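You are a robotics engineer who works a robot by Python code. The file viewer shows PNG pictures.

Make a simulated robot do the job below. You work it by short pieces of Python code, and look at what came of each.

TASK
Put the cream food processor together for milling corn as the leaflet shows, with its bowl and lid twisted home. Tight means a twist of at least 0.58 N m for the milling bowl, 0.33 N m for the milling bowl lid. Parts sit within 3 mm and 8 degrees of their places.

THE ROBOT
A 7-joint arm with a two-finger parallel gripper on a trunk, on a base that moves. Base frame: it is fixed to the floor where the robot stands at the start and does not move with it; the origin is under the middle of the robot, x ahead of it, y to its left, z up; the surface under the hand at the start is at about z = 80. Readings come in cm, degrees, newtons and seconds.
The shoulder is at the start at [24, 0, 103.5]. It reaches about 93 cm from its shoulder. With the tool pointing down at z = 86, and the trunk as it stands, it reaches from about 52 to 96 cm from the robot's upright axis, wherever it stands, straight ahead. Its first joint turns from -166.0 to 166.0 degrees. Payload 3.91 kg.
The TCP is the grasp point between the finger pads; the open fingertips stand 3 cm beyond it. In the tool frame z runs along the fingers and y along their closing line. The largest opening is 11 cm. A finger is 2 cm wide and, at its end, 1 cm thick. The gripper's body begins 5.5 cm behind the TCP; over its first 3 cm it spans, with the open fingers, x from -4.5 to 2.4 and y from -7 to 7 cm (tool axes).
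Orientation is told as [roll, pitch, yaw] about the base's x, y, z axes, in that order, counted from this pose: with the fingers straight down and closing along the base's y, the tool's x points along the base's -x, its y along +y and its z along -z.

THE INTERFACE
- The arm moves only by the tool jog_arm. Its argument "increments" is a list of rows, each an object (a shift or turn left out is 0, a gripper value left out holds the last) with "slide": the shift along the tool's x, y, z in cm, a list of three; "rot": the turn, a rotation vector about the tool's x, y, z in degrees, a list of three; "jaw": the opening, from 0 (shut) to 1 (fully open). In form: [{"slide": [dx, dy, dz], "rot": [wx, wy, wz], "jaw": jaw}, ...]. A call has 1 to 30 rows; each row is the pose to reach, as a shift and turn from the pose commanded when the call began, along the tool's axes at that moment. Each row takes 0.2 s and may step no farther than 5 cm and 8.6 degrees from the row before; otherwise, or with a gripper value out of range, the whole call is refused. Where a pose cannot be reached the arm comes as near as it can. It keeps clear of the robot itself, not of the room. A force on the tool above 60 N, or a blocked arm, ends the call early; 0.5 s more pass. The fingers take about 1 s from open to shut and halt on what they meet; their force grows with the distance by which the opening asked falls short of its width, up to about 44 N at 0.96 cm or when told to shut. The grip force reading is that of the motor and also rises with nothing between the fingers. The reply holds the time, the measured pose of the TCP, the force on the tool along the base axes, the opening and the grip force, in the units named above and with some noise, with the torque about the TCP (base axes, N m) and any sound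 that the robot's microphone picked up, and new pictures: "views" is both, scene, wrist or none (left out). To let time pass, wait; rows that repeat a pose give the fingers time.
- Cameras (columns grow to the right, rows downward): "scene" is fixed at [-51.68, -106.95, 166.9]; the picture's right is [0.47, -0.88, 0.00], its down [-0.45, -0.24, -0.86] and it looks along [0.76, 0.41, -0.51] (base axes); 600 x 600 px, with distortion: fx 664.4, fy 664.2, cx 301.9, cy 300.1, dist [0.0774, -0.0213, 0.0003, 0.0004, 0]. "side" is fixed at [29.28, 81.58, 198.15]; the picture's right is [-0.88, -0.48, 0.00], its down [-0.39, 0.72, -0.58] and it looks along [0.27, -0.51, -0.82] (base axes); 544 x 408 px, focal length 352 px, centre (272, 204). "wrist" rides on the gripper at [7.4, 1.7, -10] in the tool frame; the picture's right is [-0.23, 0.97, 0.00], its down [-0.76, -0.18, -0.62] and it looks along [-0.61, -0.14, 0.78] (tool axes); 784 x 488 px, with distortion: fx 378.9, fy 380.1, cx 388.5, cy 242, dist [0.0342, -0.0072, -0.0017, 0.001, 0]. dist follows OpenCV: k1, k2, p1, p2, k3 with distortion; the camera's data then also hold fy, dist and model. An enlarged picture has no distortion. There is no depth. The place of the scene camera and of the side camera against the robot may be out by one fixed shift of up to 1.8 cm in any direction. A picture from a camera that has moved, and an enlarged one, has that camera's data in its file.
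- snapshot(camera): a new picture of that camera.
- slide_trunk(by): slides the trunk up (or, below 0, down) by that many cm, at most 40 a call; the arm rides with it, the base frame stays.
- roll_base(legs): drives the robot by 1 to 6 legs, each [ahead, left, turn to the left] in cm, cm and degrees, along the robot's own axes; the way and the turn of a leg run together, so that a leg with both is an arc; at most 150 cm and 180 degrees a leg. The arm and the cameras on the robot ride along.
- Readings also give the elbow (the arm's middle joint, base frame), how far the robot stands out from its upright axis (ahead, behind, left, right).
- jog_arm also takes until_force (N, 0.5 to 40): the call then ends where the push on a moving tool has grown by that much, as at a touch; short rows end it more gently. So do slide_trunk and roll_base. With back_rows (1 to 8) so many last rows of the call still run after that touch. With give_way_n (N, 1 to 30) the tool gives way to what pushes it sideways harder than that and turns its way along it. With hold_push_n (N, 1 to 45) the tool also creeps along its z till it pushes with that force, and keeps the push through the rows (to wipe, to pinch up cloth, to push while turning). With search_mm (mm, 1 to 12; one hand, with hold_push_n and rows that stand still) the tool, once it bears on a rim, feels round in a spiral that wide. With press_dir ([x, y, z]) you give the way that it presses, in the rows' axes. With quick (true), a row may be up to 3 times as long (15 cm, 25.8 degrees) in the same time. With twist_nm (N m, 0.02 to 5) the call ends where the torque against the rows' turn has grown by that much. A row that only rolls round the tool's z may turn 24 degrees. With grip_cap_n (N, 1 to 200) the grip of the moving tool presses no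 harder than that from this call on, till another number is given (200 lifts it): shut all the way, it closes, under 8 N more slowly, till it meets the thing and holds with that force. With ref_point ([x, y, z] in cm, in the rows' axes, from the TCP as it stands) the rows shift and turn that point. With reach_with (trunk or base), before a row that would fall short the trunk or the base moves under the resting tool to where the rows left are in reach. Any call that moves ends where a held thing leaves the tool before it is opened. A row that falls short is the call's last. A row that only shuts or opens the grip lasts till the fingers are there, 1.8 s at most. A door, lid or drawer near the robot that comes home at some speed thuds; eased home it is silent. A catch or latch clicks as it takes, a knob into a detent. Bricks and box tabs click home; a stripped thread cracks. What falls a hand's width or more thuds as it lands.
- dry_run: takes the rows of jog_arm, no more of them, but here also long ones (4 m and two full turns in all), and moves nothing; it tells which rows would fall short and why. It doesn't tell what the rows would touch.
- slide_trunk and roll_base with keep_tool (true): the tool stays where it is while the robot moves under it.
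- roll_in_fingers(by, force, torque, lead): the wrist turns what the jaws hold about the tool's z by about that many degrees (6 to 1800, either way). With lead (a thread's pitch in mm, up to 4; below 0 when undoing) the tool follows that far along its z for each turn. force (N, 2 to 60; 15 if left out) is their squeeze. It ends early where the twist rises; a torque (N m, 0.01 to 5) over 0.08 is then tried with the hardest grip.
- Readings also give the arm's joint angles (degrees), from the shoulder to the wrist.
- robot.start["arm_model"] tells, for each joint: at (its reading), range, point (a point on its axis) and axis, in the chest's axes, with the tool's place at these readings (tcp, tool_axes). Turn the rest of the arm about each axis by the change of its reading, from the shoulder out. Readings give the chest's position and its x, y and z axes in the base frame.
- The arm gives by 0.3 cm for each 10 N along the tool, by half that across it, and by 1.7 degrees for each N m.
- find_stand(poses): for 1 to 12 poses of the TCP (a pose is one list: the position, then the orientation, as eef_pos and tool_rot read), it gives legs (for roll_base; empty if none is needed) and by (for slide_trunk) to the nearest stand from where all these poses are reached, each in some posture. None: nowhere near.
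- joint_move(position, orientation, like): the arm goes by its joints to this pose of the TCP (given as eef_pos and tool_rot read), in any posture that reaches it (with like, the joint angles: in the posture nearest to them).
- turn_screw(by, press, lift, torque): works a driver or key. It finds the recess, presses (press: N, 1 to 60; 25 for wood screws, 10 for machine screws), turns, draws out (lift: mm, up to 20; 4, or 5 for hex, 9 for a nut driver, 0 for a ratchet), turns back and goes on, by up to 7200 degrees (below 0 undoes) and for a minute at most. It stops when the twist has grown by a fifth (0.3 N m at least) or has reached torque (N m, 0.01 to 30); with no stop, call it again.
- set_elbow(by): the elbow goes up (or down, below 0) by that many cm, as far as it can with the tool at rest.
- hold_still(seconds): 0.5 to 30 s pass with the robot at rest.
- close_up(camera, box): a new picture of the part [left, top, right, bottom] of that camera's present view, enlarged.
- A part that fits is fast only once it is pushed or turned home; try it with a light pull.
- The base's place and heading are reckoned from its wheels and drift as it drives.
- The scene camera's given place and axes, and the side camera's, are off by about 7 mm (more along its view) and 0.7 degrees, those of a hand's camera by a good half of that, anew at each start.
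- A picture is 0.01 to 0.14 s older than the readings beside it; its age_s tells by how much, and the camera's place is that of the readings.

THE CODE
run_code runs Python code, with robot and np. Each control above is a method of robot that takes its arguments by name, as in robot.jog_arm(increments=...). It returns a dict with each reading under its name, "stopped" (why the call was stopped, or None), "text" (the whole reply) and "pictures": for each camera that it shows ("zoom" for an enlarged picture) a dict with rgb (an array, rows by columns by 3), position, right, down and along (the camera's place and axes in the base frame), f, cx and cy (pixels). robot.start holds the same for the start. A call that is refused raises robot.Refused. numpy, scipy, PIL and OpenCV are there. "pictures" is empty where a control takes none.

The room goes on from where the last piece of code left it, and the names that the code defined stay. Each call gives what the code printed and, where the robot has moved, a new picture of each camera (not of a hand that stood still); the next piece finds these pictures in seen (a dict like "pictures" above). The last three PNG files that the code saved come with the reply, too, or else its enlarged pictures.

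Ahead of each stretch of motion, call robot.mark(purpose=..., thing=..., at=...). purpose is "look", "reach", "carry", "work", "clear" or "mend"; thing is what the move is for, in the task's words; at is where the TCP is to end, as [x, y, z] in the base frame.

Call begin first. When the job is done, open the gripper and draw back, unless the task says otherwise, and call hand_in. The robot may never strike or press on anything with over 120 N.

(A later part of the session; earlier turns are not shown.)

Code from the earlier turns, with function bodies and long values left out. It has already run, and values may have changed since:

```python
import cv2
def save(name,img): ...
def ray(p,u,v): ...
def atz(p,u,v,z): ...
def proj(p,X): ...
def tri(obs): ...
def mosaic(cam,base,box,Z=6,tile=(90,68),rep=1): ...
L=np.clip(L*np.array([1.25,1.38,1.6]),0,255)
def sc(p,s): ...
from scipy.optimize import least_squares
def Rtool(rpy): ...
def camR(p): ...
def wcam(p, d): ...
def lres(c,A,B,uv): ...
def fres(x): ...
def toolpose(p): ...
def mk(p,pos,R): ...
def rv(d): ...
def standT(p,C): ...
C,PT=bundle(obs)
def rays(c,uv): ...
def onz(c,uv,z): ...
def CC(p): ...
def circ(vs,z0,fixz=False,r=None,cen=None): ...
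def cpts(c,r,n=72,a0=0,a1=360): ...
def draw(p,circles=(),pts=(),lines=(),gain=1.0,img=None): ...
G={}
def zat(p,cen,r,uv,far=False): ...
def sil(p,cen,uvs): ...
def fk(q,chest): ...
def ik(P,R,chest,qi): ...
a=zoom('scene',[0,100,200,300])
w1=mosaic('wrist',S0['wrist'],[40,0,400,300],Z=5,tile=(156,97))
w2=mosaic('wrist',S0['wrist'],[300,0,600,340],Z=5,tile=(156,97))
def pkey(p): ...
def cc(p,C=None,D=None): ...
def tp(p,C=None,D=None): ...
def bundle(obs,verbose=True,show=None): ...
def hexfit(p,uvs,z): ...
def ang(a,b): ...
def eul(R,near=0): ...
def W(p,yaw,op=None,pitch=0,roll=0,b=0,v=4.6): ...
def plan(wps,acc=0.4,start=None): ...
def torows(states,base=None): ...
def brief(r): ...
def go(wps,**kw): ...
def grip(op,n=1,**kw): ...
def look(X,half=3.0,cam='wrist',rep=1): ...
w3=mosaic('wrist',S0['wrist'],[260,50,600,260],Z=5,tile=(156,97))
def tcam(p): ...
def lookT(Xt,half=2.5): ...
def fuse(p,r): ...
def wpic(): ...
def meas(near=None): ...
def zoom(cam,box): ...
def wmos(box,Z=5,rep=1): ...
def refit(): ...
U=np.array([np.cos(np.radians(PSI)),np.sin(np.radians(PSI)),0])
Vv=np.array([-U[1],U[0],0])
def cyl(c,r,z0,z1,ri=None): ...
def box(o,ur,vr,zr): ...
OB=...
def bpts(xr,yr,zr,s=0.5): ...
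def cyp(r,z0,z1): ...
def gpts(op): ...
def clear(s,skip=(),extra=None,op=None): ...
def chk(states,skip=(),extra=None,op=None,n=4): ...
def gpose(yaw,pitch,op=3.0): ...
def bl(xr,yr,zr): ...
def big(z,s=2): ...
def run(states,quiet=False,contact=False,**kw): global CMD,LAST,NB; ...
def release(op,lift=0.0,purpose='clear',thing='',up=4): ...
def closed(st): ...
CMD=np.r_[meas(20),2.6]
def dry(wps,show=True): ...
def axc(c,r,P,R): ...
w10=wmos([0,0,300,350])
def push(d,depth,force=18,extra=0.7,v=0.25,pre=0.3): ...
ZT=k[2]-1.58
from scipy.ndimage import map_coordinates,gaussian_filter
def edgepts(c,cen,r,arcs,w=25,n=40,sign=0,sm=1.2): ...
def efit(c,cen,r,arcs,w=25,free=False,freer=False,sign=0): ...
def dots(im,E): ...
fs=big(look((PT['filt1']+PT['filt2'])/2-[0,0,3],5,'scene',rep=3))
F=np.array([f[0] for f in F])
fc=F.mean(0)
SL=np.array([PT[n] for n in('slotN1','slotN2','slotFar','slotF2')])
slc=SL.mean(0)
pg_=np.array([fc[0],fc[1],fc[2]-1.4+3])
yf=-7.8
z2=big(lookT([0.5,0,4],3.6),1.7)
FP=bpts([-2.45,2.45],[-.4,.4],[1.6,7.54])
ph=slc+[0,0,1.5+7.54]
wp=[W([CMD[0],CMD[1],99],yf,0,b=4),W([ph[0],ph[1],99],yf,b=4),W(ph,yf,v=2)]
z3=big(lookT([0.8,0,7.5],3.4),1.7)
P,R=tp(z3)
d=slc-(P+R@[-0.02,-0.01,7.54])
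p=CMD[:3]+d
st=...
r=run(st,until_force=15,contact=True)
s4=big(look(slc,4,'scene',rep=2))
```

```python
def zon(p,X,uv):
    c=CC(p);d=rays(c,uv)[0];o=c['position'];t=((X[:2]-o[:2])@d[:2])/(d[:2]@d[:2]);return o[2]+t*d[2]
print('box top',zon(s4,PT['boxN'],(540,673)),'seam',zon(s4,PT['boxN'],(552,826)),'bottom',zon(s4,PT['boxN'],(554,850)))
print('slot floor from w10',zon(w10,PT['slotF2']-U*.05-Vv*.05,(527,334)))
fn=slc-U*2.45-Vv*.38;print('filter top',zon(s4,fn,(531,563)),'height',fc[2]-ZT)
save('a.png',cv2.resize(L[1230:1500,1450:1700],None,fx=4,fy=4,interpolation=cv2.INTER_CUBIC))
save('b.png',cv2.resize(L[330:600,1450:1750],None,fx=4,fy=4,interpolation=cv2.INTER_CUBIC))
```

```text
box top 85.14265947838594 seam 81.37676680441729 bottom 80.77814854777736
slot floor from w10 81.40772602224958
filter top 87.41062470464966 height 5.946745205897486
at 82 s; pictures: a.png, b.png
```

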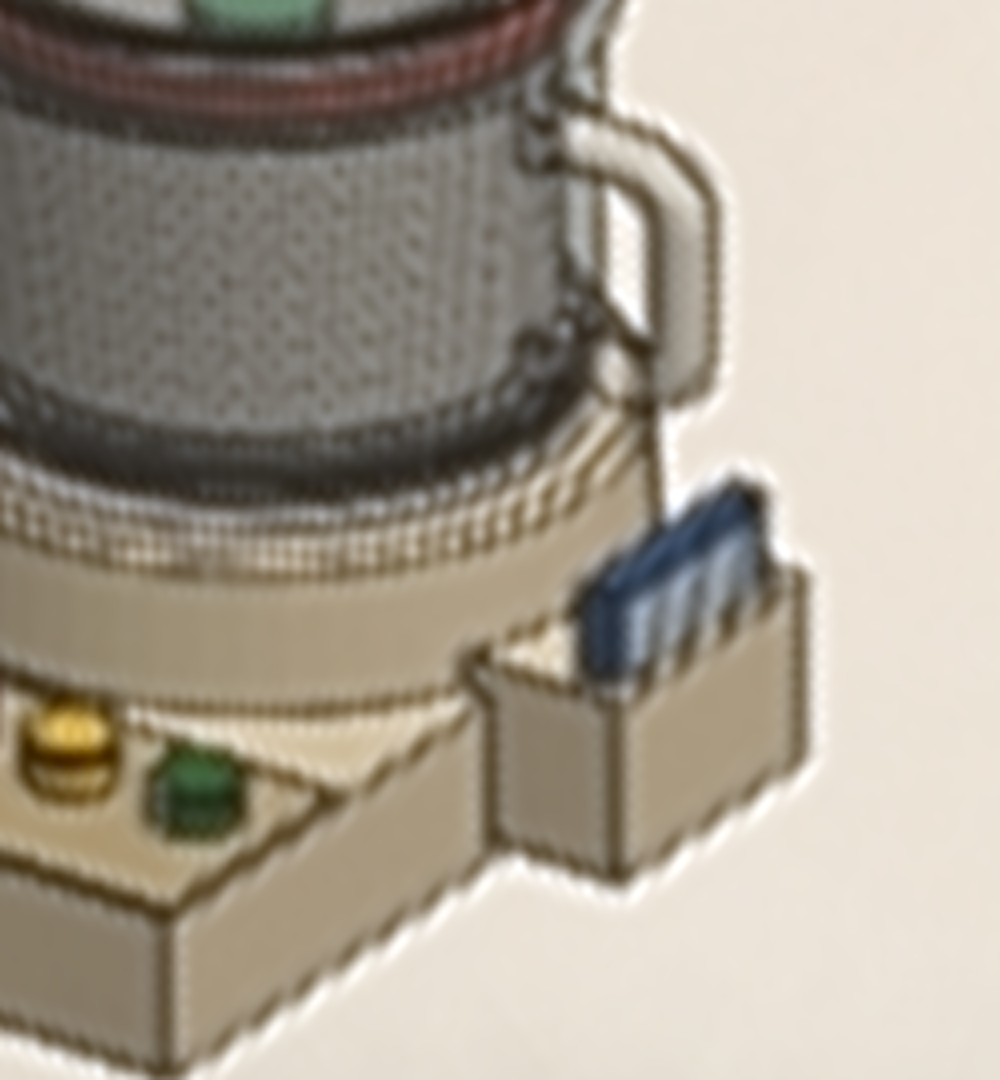

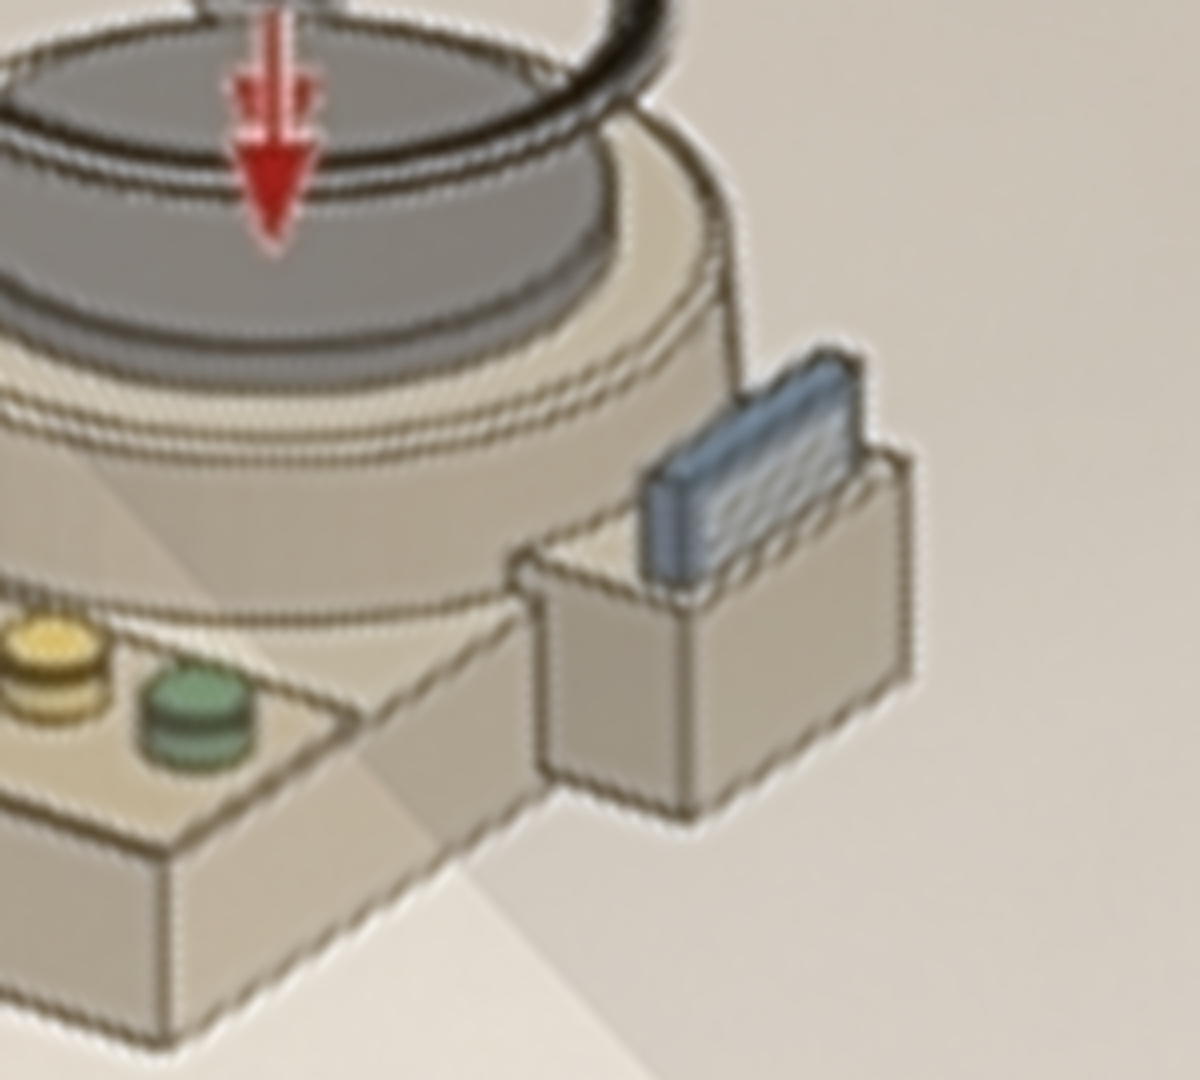

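```python
print('coup',hexfit(w3,[(1408,689),(1490,709),(1492,781),(1413,837),(1331,821),(1322,747)],PT['coup'][2]))
print('coup flange top',zat(w3,PT['coup'],1.15,(1385,602)),'bottom',zat(w3,PT['coup'],1.15,(1385,591)),'hex foot',zat(w3,PT['coup'],0.9,(1375,640)))
del OB['filt'];OB['filt']=box(slc,[-2.5,2.5],[-.4,.4],[80,87.4])
c=PT['coup'];pg_=np.array([c[0],c[1],c[2]+2.05])
for yy in (51.4,111.4): print(yy,sorted(clear(np.r_[pg_,0,0,yy,2.5],skip=('coup',)).items(),key=lambda t:t[1])[:3])
```

```text
coup (array([ 50.07, -63.82]), -11.6, 0.881)
coup flange top 81.04 bottom 80.82 hex foot 81.29
51.4 [('hop', 0.4402482212846559), ('floor', 0.5227922978586435), ('hop2', 2.340248221284656)]
111.4 [('floor', 0.5227922978586435), ('hop', 1.7896941399549036), ('hop2', 3.6896941399549035)]
at 82 s; pictures: none, as the robot has not moved
```

```python
release(1.4,0,thing='blue filter')
pg_=np.array([c[0],c[1],c[2]+2.22]);yy=110.5
wp=[W(CMD[:3]+[0,0,7],yf,1.4,b=5),W(pg_+[0,0,10],yy,2.8,0,b=5),W(pg_+[0,0,2],yy,2.8,b=1,v=3),W(pg_,yy,2.7,v=1.2)]
st=dry(wp);chk(st[1:],skip=('coup',),n=5)
robot.mark(purpose='reach',thing='drive coupling',at=list(pg_))
r=run(closed(st))
z2=big(lookT([0,0,2.8],2.0),1.7)
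def hexp(c,r,a0): a=np.radians(a0+60*np.arange(7));return np.c_[c[0]+r*np.cos(a),c[1]+r*np.sin(a),np.full(7,c[2])]
save('a.png',draw(tcam(z2),lines=[hexp([0,0,2.22],.9,0),cpts([0,0,3.66],1.19)],gain=1.8))
```

```text
21 every row is in reach
clearance [('floor', (0.69, 19)), ('hop', (1.82, 19)), ('dome', (2.97, 0)), ('disc', (3.28, 0)), ('filt', (3.34, 0))]
time: 87.6 | eef_pos: [50.06, -64.05, 84.38] | tool_rot: [-0.2, 0.2, 110.2] | ft_force: [0.0, -1.4, 0.1] | mean force: [0.23, 0.07, -0.15] | moment: [-0.03, 0.02, -0.02] | opening: 1.5 | grip_force: 44.1 | joint angles: [-13.1, 86.6, 99.1, 119.6, 97.7, 83.7, -37.7] | elbow: [57.44, -28.71, 109.27] | joints allow a turn about the tool's z of: [210.0, -140.0]
   rows 23 meas [ 50.04 -64.05  84.39  -0.17   0.13 110.32] meas-cmd [-0.02 -0.21 -0.02 -0.17  0.13 -0.18]
at 88 s; pictures: scene, wrist, side, a.png
```

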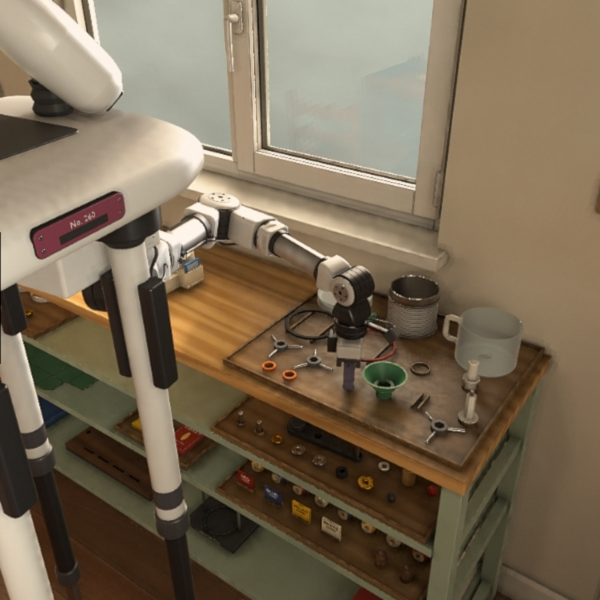

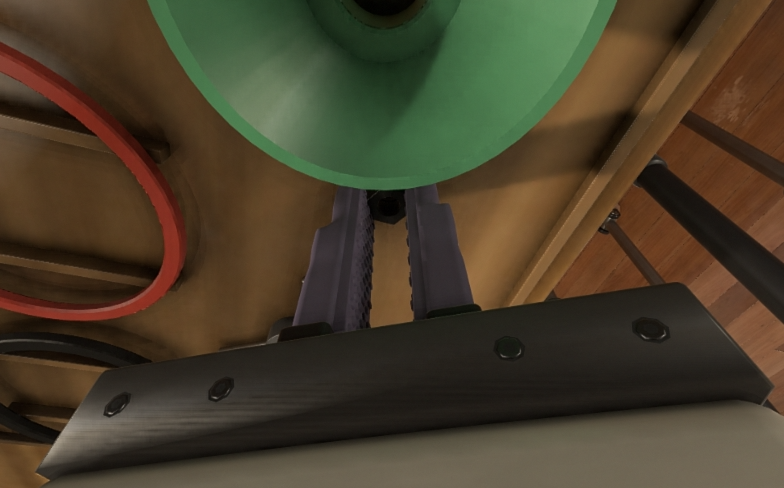

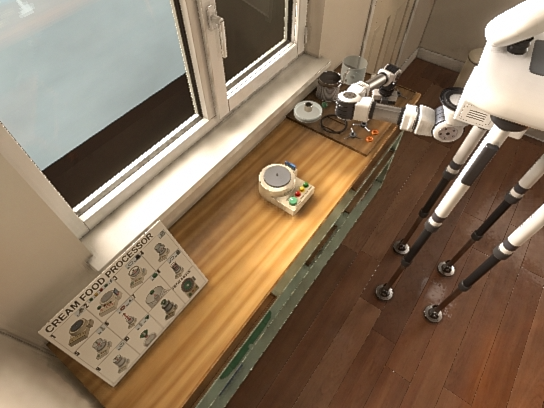

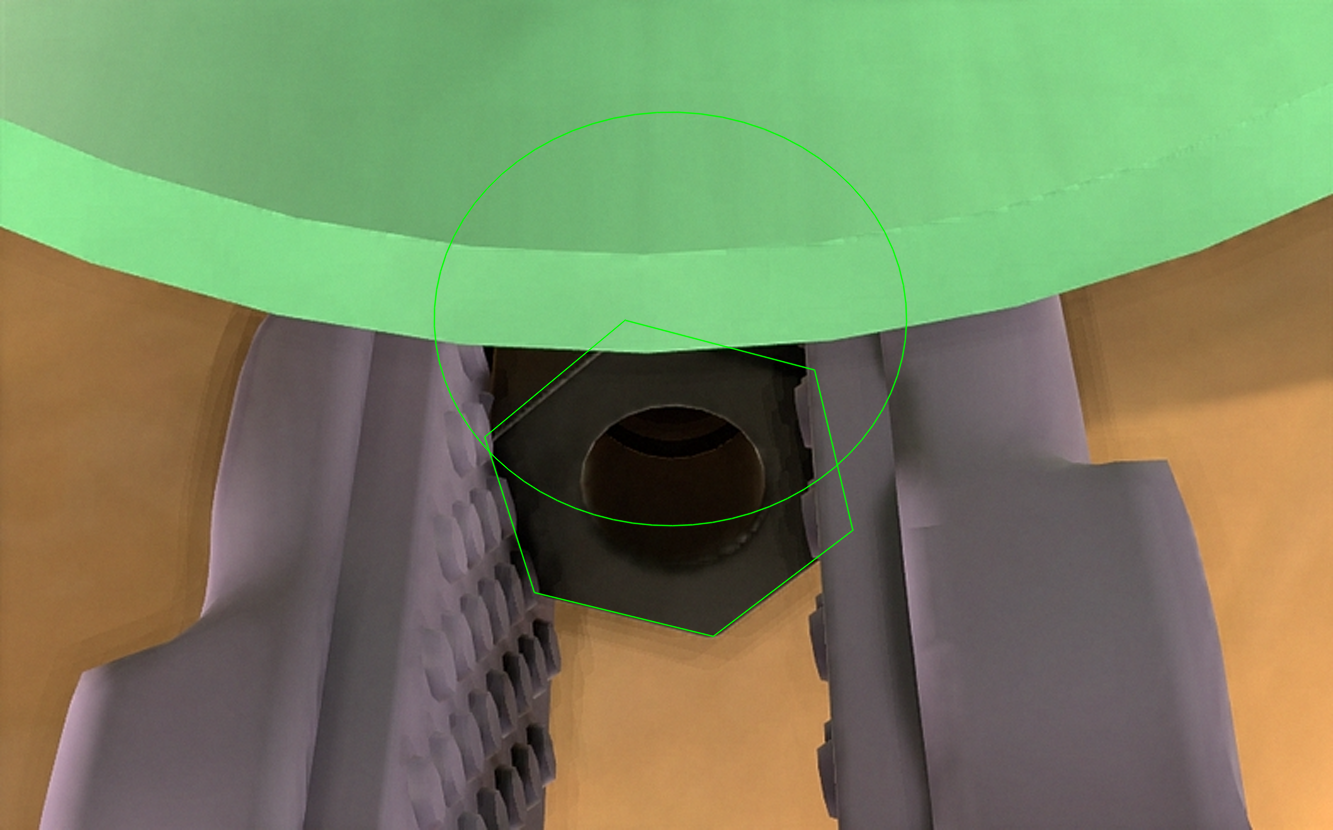

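```python
heldC=np.array([-0.02,0.01,3.67]);pc=PT['pinC'];y2=112.2;ph=pc+[0,0,3.8+3.67]
wp=[W([CMD[0],CMD[1],95],yy,0,b=5),W([ph[0],ph[1],101],y2,b=3),W(ph,y2,v=2)]
st=dry(wp);chk(st[1:],skip=('coup','floor'),op=1.5)
robot.mark(purpose='carry',thing='drive coupling',at=list(ph-[0,0,4.75]))
r=run(st)
z3=big(lookT([0.3,0,4.5],2.6),1.7);P,R=tp(z3)
save('a.png',draw(z3,lines=[axc(heldC,1.19,P,R),P+hexp([-0.02,0.01,2.22],.9,0)@R.T],pts=[pc],gain=1.2))
```

```text
20 every row is in reach
clearance [('hop', (1.79, 0)), ('hop2', (4.32, 0)), ('pinC', (4.52, 18)), ('disc', (5.51, 18))]
time: 92.0 | eef_pos: [72.38, 0.1, 97.24] | tool_rot: [0.3, 0.0, 112.2] | ft_force: [0.2, -0.4, 0.5] | moment: [-0.05, 0.01, 0.01] | opening: 1.5 | grip_force: 43.4 | joint angles: [-71.2, 93.0, 85.4, 75.3, 88.1, 95.5, 63.4] | elbow: [36.68, -0.66, 114.6] | joints allow a turn about the tool's z of: [100.0, -230.0]
   rows 20 meas [ 72.37   0.12  97.27   0.35   0.1  112.2 ] meas-cmd [-0.17  0.08 -0.14  0.35  0.1   0.  ]
at 92 s; pictures: scene, wrist, side, a.png
```

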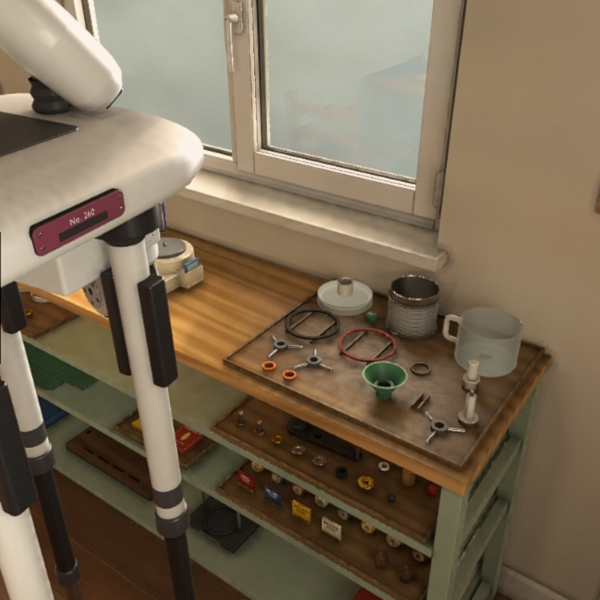

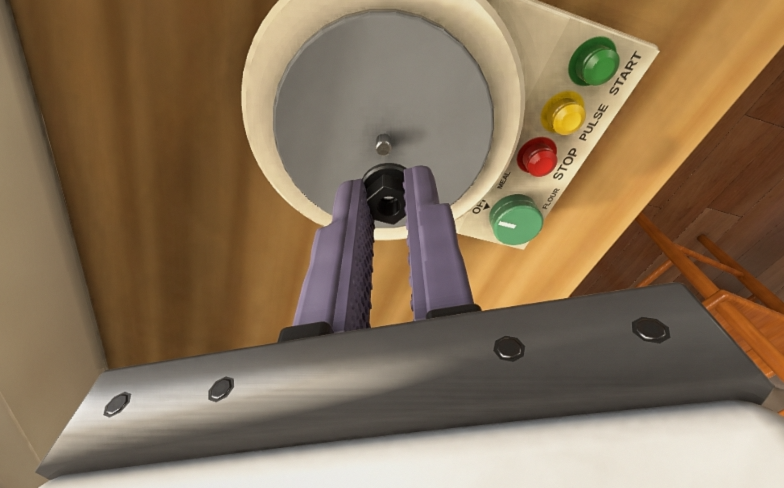

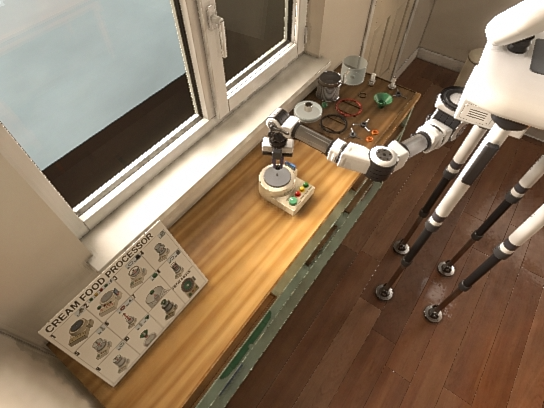

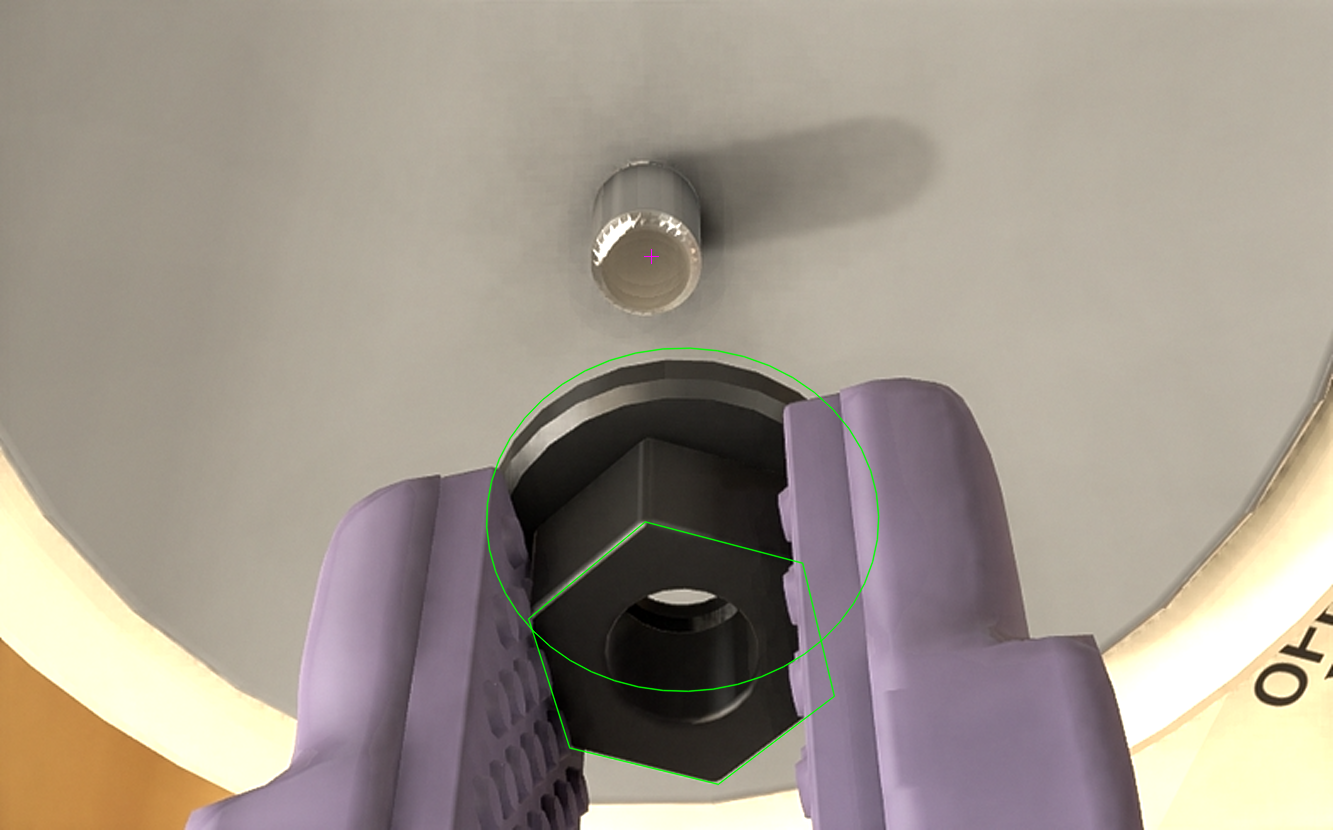

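```python
w14=wmos([230,0,540,250],Z=4)
x,sd,E=efit(cc(w14),[pc[0],pc[1],88.97],5.5,[(160,425)],w=25,freer=True);print('disc',x,sd)
pin=onz(cc(z3),[(647,269)],pc[2])[0];d=pin-(P+R@heldC);print(pin,d)
robot.mark(purpose='work',thing='drive coupling',at=list(CMD[:3]+d-[0,0,.97]))
r=push(d,0.97,extra=0.75)
save('a.png',dots(draw(w14,pts=[pc]),E))
s4=big(look(pc,3,'scene',rep=2));save('b.png',s4['rgb'][300:900,300:900])
```

```text
disc [72.59  0.07 88.97  5.53] 0.027206279134322532
[72.56  0.14 89.94] [ 0.22  0.02 -3.66]
time: 95.3 | eef_pos: [72.6, 0.06, 92.67] | tool_rot: [0.0, 0.0, 112.1] | ft_force: [-2.6, -2.6, 10.4] | moment: [-0.05, 0.13, 0.03] | opening: 1.5 | grip_force: 43.8 | joint angles: [-71.1, 89.5, 88.3, 75.5, 90.8, 91.6, 63.3] | elbow: [36.49, -0.47, 112.04] | joints allow a turn about the tool's z of: [100.0, -230.0] | heard: snap
   rows 12 meas [ 72.62   0.07  92.65   0.02   0.04 112.08] meas-cmd [-0.09 -0.02  0.67 -0.1   0.   -0.12]
at 95 s; pictures: scene, wrist, side, a.png, b.png
```

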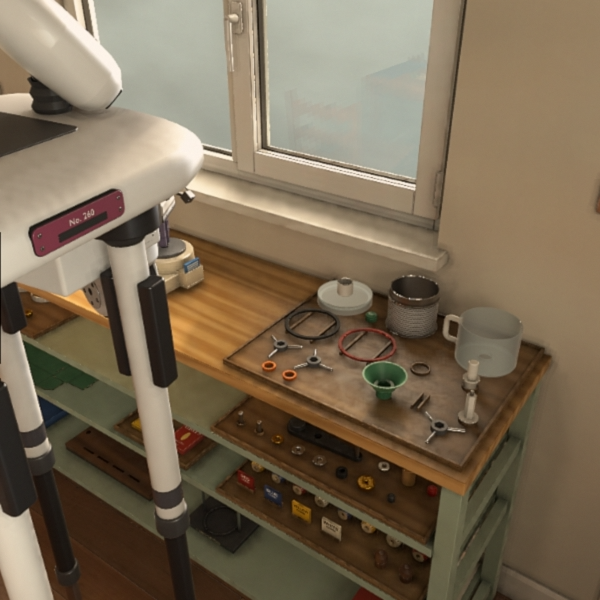

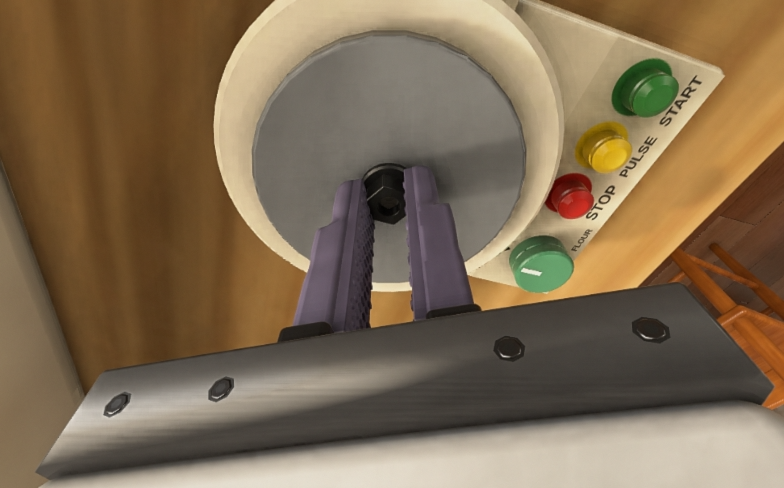

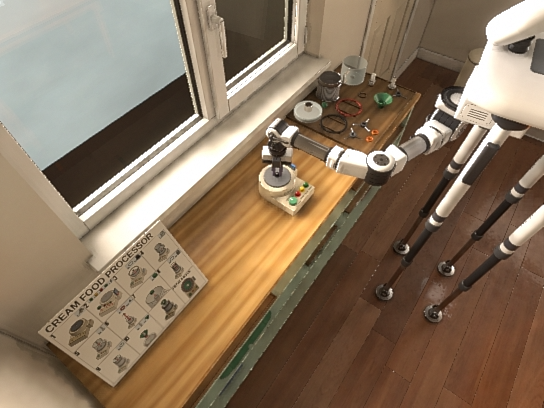

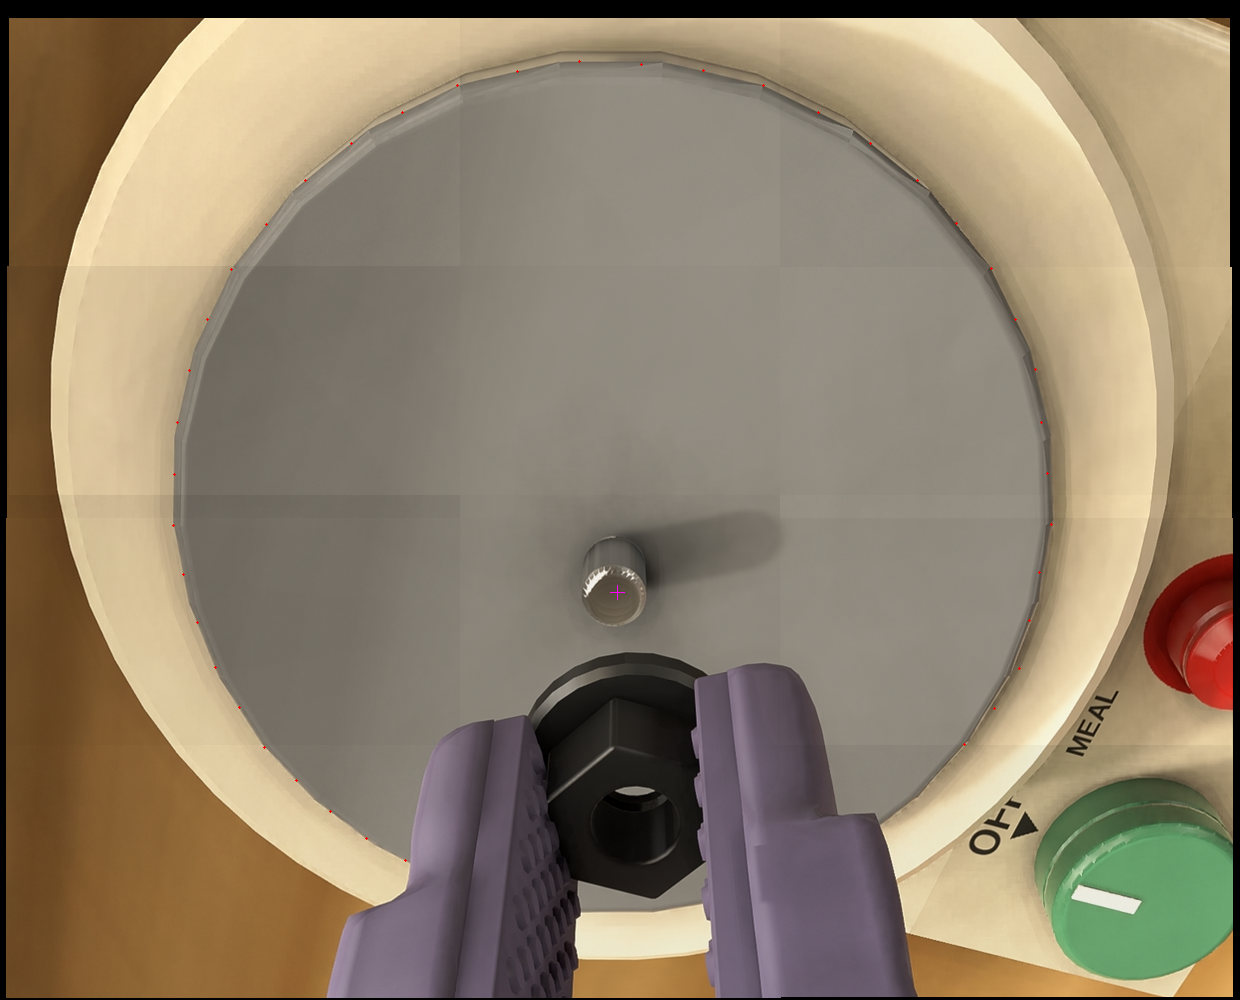

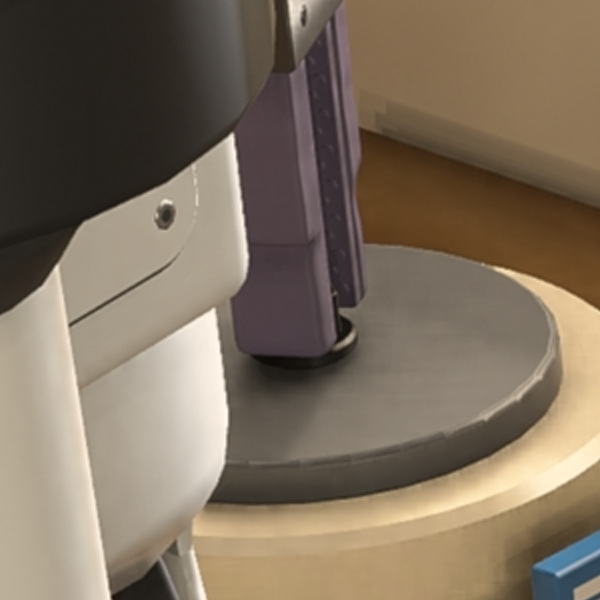

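```python
AX=np.array([72.58,0.05,0.])
rs=big(look([66.5,-47,82],8,'scene',rep=4));rd=big(look([66.5,-47,82],8,'side',rep=4),3)
c0=G['bringO'][0]
Eo=[];Ei=[]
# silhouettes that belong to the top face: far outer edge, near inner edge
def az(p,c): return ang(c,cc(p)['position'])
for p in (rs,rd,w2):
    a=az(p,c0);c=cc(p)
    Eo.append((c,edgepts(c,[c0[0],c0[1],82.15],6.48,[(a+115,a+245)],w=9 if p is not rd else 7)))
    Ei.append((c,edgepts(c,[c0[0],c0[1],82.15],5.68,[(a-60,a+60)],w=9 if p is not rd else 7)))
xo,sd=circ(Eo,82.1);print(xo,sd);xi,sd=circ(Ei,xo[2],fixz=True,cen=xo);print(xi,sd)
a=az(rs,c0);E=edgepts(cc(rs),[xo[0],xo[1],xo[2]-0.5],xo[3],[(a-40,a+40)],w=10);print('bottom',circ([(cc(rs),E)],81.6,r=xo[3],cen=xo))
save('a.png',dots(dots(dots(draw(rs,gain=1.6),E),Eo[0][1]),Ei[0][1])[300:900]);save('b.png',dots(dots(draw(w2,gain=1.6),Eo[2][1]),Ei[2][1])[700:1300,700:1300])
```

```text
Traceback (most recent call last):
  File "code49", line 8, in <module>
    a=az(p,c0);c=cc(p)
  File "code49", line 6, in az
    def az(p,c): return ang(c,cc(p)['position'])
                        ~~~^^^^^^^^^^^^^^^^^^^^^
  File "code17", line 66, in ang
    def ang(a,b): d=np.array(b)-np.array(a);return round(float(np.degrees(np.arctan2(d[1],d[0]))),1)
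                    ~~~~~~~~~~~^~~~~~~~~~~~
ValueError: operands could not be broadcast together with shapes (3,) (4,)
at 95 s; pictures: 441_zoom.png, 442_zoom.png, 443_zoom.png
```

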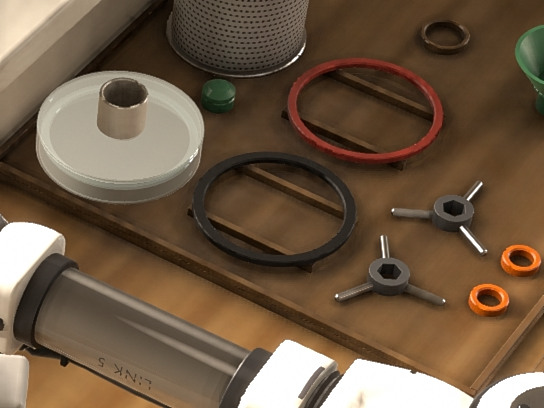

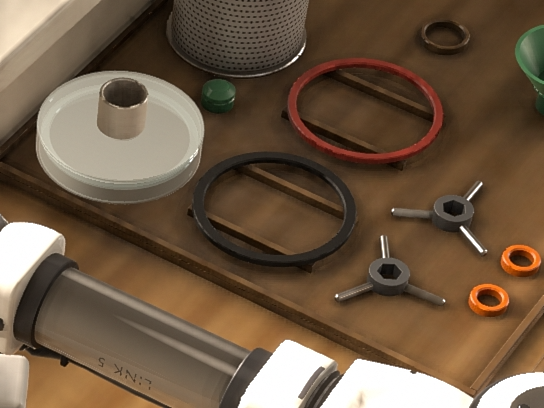

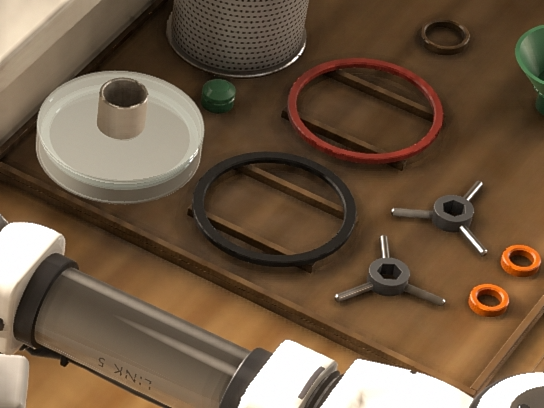

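```python
def az(p,c): return ang(c[:2],CC(p)['position'][:2])
def ringfit(views,c0,z,ro,ri):
    Eo=[];Ei=[]
    for p,w in views:
        a=az(p,c0);c=cc(p)
        Eo.append((c,edgepts(c,[c0[0],c0[1],z],ro,[(a+115,a+245)],w=w)))
        Ei.append((c,edgepts(c,[c0[0],c0[1],z],ri,[(a-60,a+60)],w=w)))
    xo,sd=circ(Eo,z);print('outer',xo,sd);xi,sd=circ(Ei,xo[2],fixz=True,cen=xo);print('inner',xi,sd)
    p=views[0][0];a=az(p,c0);E=edgepts(cc(p),[xo[0],xo[1],xo[2]-0.5],xo[3],[(a-40,a+40)],w=10);print('bottom',circ([(cc(p),E)],81.6,r=xo[3],cen=xo))
    return xo,xi,Eo,Ei,E
xo,xi,Eo,Ei,E=ringfit([(rs,10),(rd,8),(w2,9)],c0,82.15,6.48,5.68)
save('a.png',dots(dots(dots(draw(rs,gain=1.6),E),Eo[0][1]),Ei[0][1])[300:900]);save('b.png',dots(dots(draw(w2,gain=1.6),Eo[2][1]),Ei[2][1])[700:1300,700:1300])
```

```text
outer [ 66.74 -46.98  82.1    6.56] 0.06871755509963885
inner [ 66.74 -46.98  82.1    5.71] 0.1280366070455184
bottom (array([ 66.74, -46.98,  81.58,   6.56]), np.float64(0.04010741375621743))
at 95 s; pictures: a.png, b.png
```

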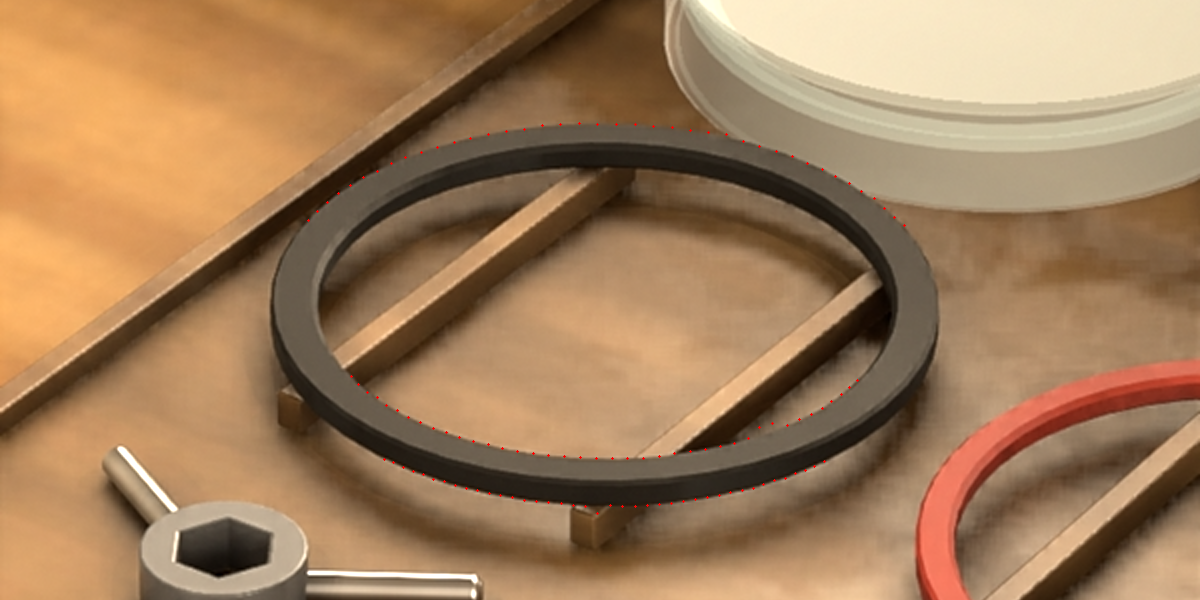

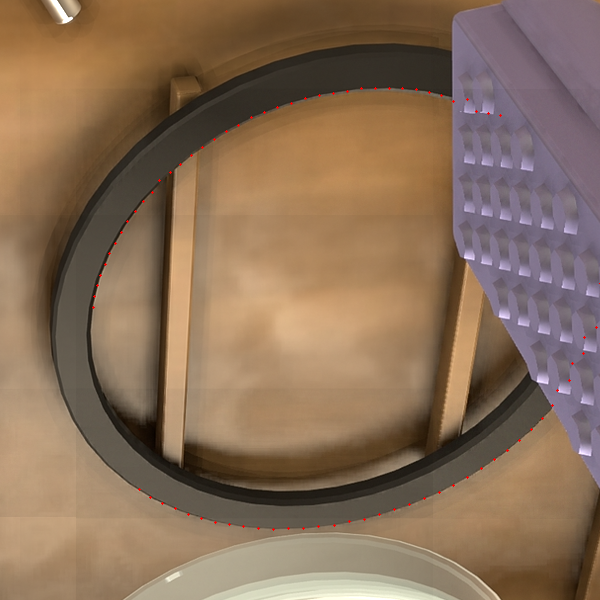

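```python
release(2.3,0.6,thing='drive coupling')
del OB['coup'];OB['pinC']=cyl(AX,1.2,80,90.45)
def dirv(a): return np.array([np.cos(np.radians(a)),np.sin(np.radians(a)),0])
cr=np.array([66.72,-46.98,0]);yy=84;pg_=cr+6.06*dirv(yy+90)+[0,0,81.57+3]
wp=[W(CMD[:3]+[0,0,6],112,2.3,b=4),W(pg_+[0,0,11],yy,2.4,0,b=5),W(pg_+[0,0,2],yy,2.4,b=1,v=3),W(pg_,yy,2.2,v=1.2)]
st=dry(wp);chk(st[1:],n=5)
robot.mark(purpose='reach',thing='black sealing ring',at=list(pg_))
r=run(closed(st))
w15=wmos([0,0,460,400],Z=3)
save('a.png',draw(tcam(w15),circles=[[0,-6.06,2.45,6.45],[0,-6.06,2.45,5.75]],gain=1.4))
```

```text
18 every row is in reach
clearance [('bring', (0.57, 16)), ('floor', (0.85, 16)), ('pinC', (3.65, 0)), ('disc', (5.2, 0)), ('dome', (6.18, 0))]
time: 100.9 | eef_pos: [60.67, -46.35, 84.36] | tool_rot: [-0.1, 0.0, 84.1] | ft_force: [-0.9, 0.6, -0.6] | mean force: [0.15, 0.29, -0.12] | moment: [-0.01, 0.03, 0.01] | opening: 0.88 | grip_force: 44.0 | joint angles: [-42.5, 84.7, 99.3, 120.1, 99.4, 84.7, 17.3] | elbow: [50.26, -11.77, 108.99] | joints allow a turn about the tool's z of: [150.0, -200.0]
   rows 20 meas [ 60.68 -46.32  84.35  -0.06  -0.04  84.13] meas-cmd [-0.01  0.02 -0.22 -0.06 -0.04  0.13]
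at 101 s; pictures: scene, wrist, side, a.png
```

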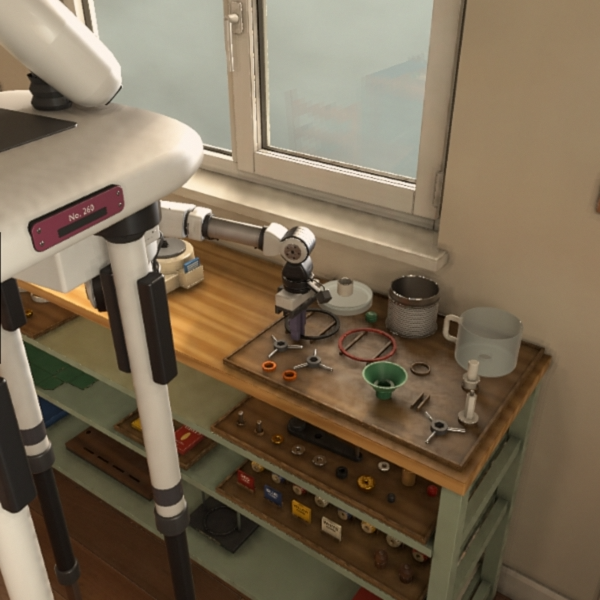

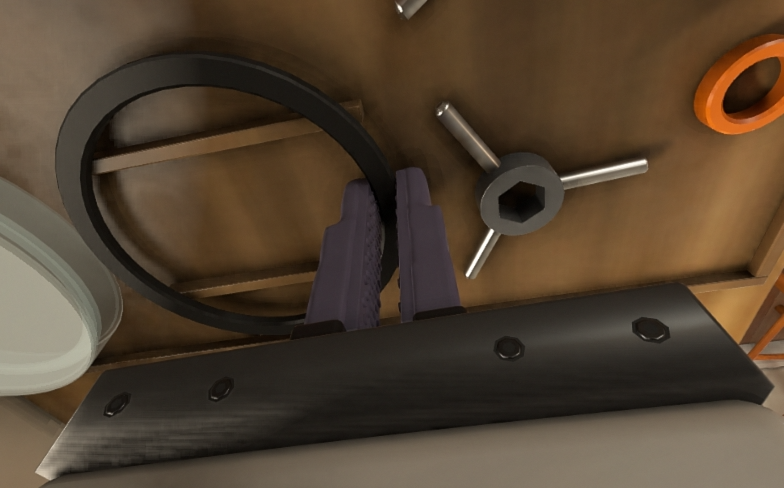

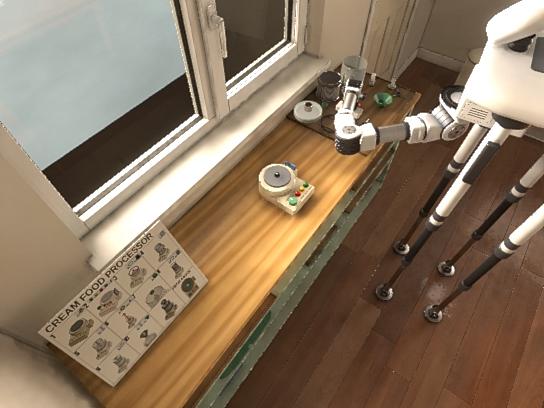

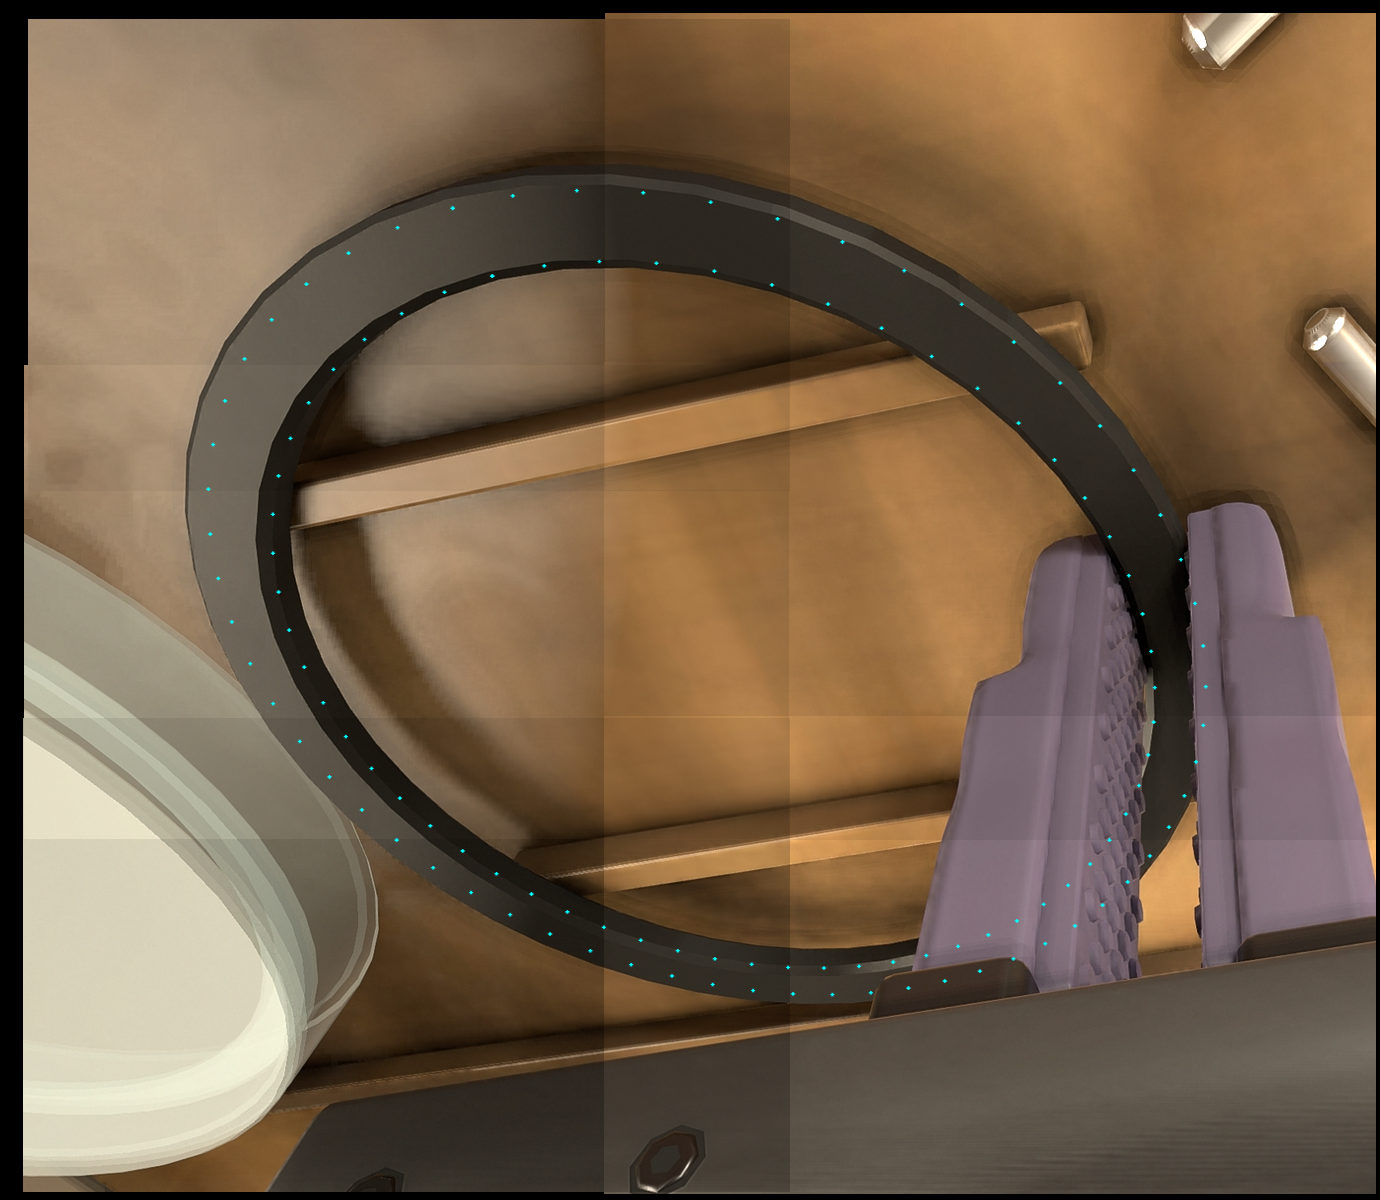

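```python
def objfit(views,circs,x0,prior=(1,1,1,3,3),w=(14,6,4),show=False):
    # views: cameras; circs: per view list of (dz,r,arcs); x0: centre xyz, tilt about x, y (deg)
    x=np.array(x0,float);x0=x.copy()
    def pts(x,dz,r,a): return x[:3]+np.c_[r*np.cos(a),r*np.sin(a),np.full(len(a),dz)]@rv([x[3],x[4],0]).T
    ims=[gaussian_filter(np.asarray(c['rgb'],np.float32),(1.2,1.2,0)) for c in views]
    for ww in w:
        data=[]
        for c,im,cl in zip(views,ims,circs):
            for dz,r,arcs in cl:
                a=np.radians(np.concatenate([np.arange(a0,a1,2.5) for a0,a1 in arcs]))
                A=proj(c,pts(x,dz,r,a));T=proj(c,pts(x,dz,r,a+.002))-A;T/=np.linalg.norm(T,axis=1)[:,None];N=np.c_[-T[:,1],T[:,0]]
                s=np.arange(-ww,ww+.1,.5);Q=A[:,None]+s[None,:,None]*N[:,None]
                ok=(Q.min((1,2))>3)&(Q[...,0].max(1)<im.shape[1]-4)&(Q[...,1].max(1)<im.shape[0]-4)
                v=np.stack([map_coordinates(im[...,k],[Q[...,1],Q[...,0]],order=1) for k in range(3)],-1)
                m=np.linalg.norm(np.gradient(v,axis=1),axis=2);j=m.argmax(1);E=Q[np.arange(len(a)),j];ok&=(j>0)&(j<len(s)-1)
                if ok.sum(): data.append((c,dz,r,a[ok],E[ok],N[ok]))
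        def res(x): return np.concatenate([((proj(c,pts(x,dz,r,a))-E)*N).sum(1) for c,dz,r,a,E,N in data]+[(x-x0)/np.array(prior)*5])
        s_=least_squares(res,x,loss='soft_l1',f_scale=1.0);x=s_.x
    print('fit',x,'med|r| px',round(float(np.median(np.abs(s_.fun))),2),'n',len(s_.fun))
    out=[]
    for c,cl in zip(views,circs):
        im=draw(c,lines=[pts(x,dz,r,np.radians(np.linspace(a0,a1,60))) for dz,r,arcs in cl for a0,a1 in arcs],gain=1.3)
        for d in data:
            if d[0] is c: dots(im,d[4])
        out.append(im)
    return x,out
# ring on the sticks, tool frame: top face at x[2]; outer silhouette on the far side, inner silhouette on the near side
RB=[(0.0,6.46,[(150,310)]),(0.0,5.74,[(10,70)]),(0.5,5.65,[(185,290)]),(0.5,6.55,[(0,65)])]
xr,ims=objfit([tcam(w15)],[RB],[0,-6.06,2.25,0,0],prior=(1,1,1,.3,.3));save('b.png',ims[0])
heldR=xr[:3].copy();y2=84;ph=AX+[0,0,88.97+1.3+3]-Rtool([0,0,y2])@[heldR[0],heldR[1],0]
RP=np.vstack([cpts([heldR[0],heldR[1],z],r_,60) for z in (2.25,2.85) for r_ in (5.65,6.55)])
wp=[W([CMD[0],CMD[1],93],yy,0,b=4,v=2.5),W([ph[0],ph[1]-18,97.5],y2,b=8,v=3.5),W([ph[0],ph[1],97.5],y2,b=2.5,v=3.5),W(ph,y2,v=1.5)]
st=dry(wp);chk(st[1:],skip=('bring','floor'),op=.9,extra=RP)
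robot.mark(purpose='carry',thing='black sealing ring',at=list(ph-[0,0,1.2]))
r=run(st)
w16=wmos([0,0,460,400],Z=3)
save('a.png',draw(tcam(w16),circles=[[*heldR,6.46],[*heldR,5.74]],gain=1.2))
```

```text
fit [ 0.04 -6.08  2.21  0.02  0.36] med|r| px 0.67 n 137
20 every row is in reach
clearance [('disc', (1.37, 18)), ('dome', (2.35, 18)), ('lid', (2.73, 0)), ('pinC', (3.43, 18))]
time: 105.3 | eef_pos: [66.64, 0.71, 93.2] | tool_rot: [-0.1, 0.0, 84.1] | ft_force: [0.2, 0.4, 0.0] | moment: [-0.04, 0.0, -0.01] | opening: 0.88 | grip_force: 44.2 | joint angles: [-81.4, 89.2, 88.0, 88.3, 90.9, 92.1, 88.9] | elbow: [30.51, 1.76, 112.29] | joints allow a turn about the tool's z of: [80.0, -260.0]
   rows 20 meas [66.61  0.74 93.24 -0.04 -0.04 84.08] meas-cmd [ 0.06  0.02 -0.03 -0.04 -0.04  0.08]
at 105 s; pictures: scene, wrist, side, b.png, a.png
```

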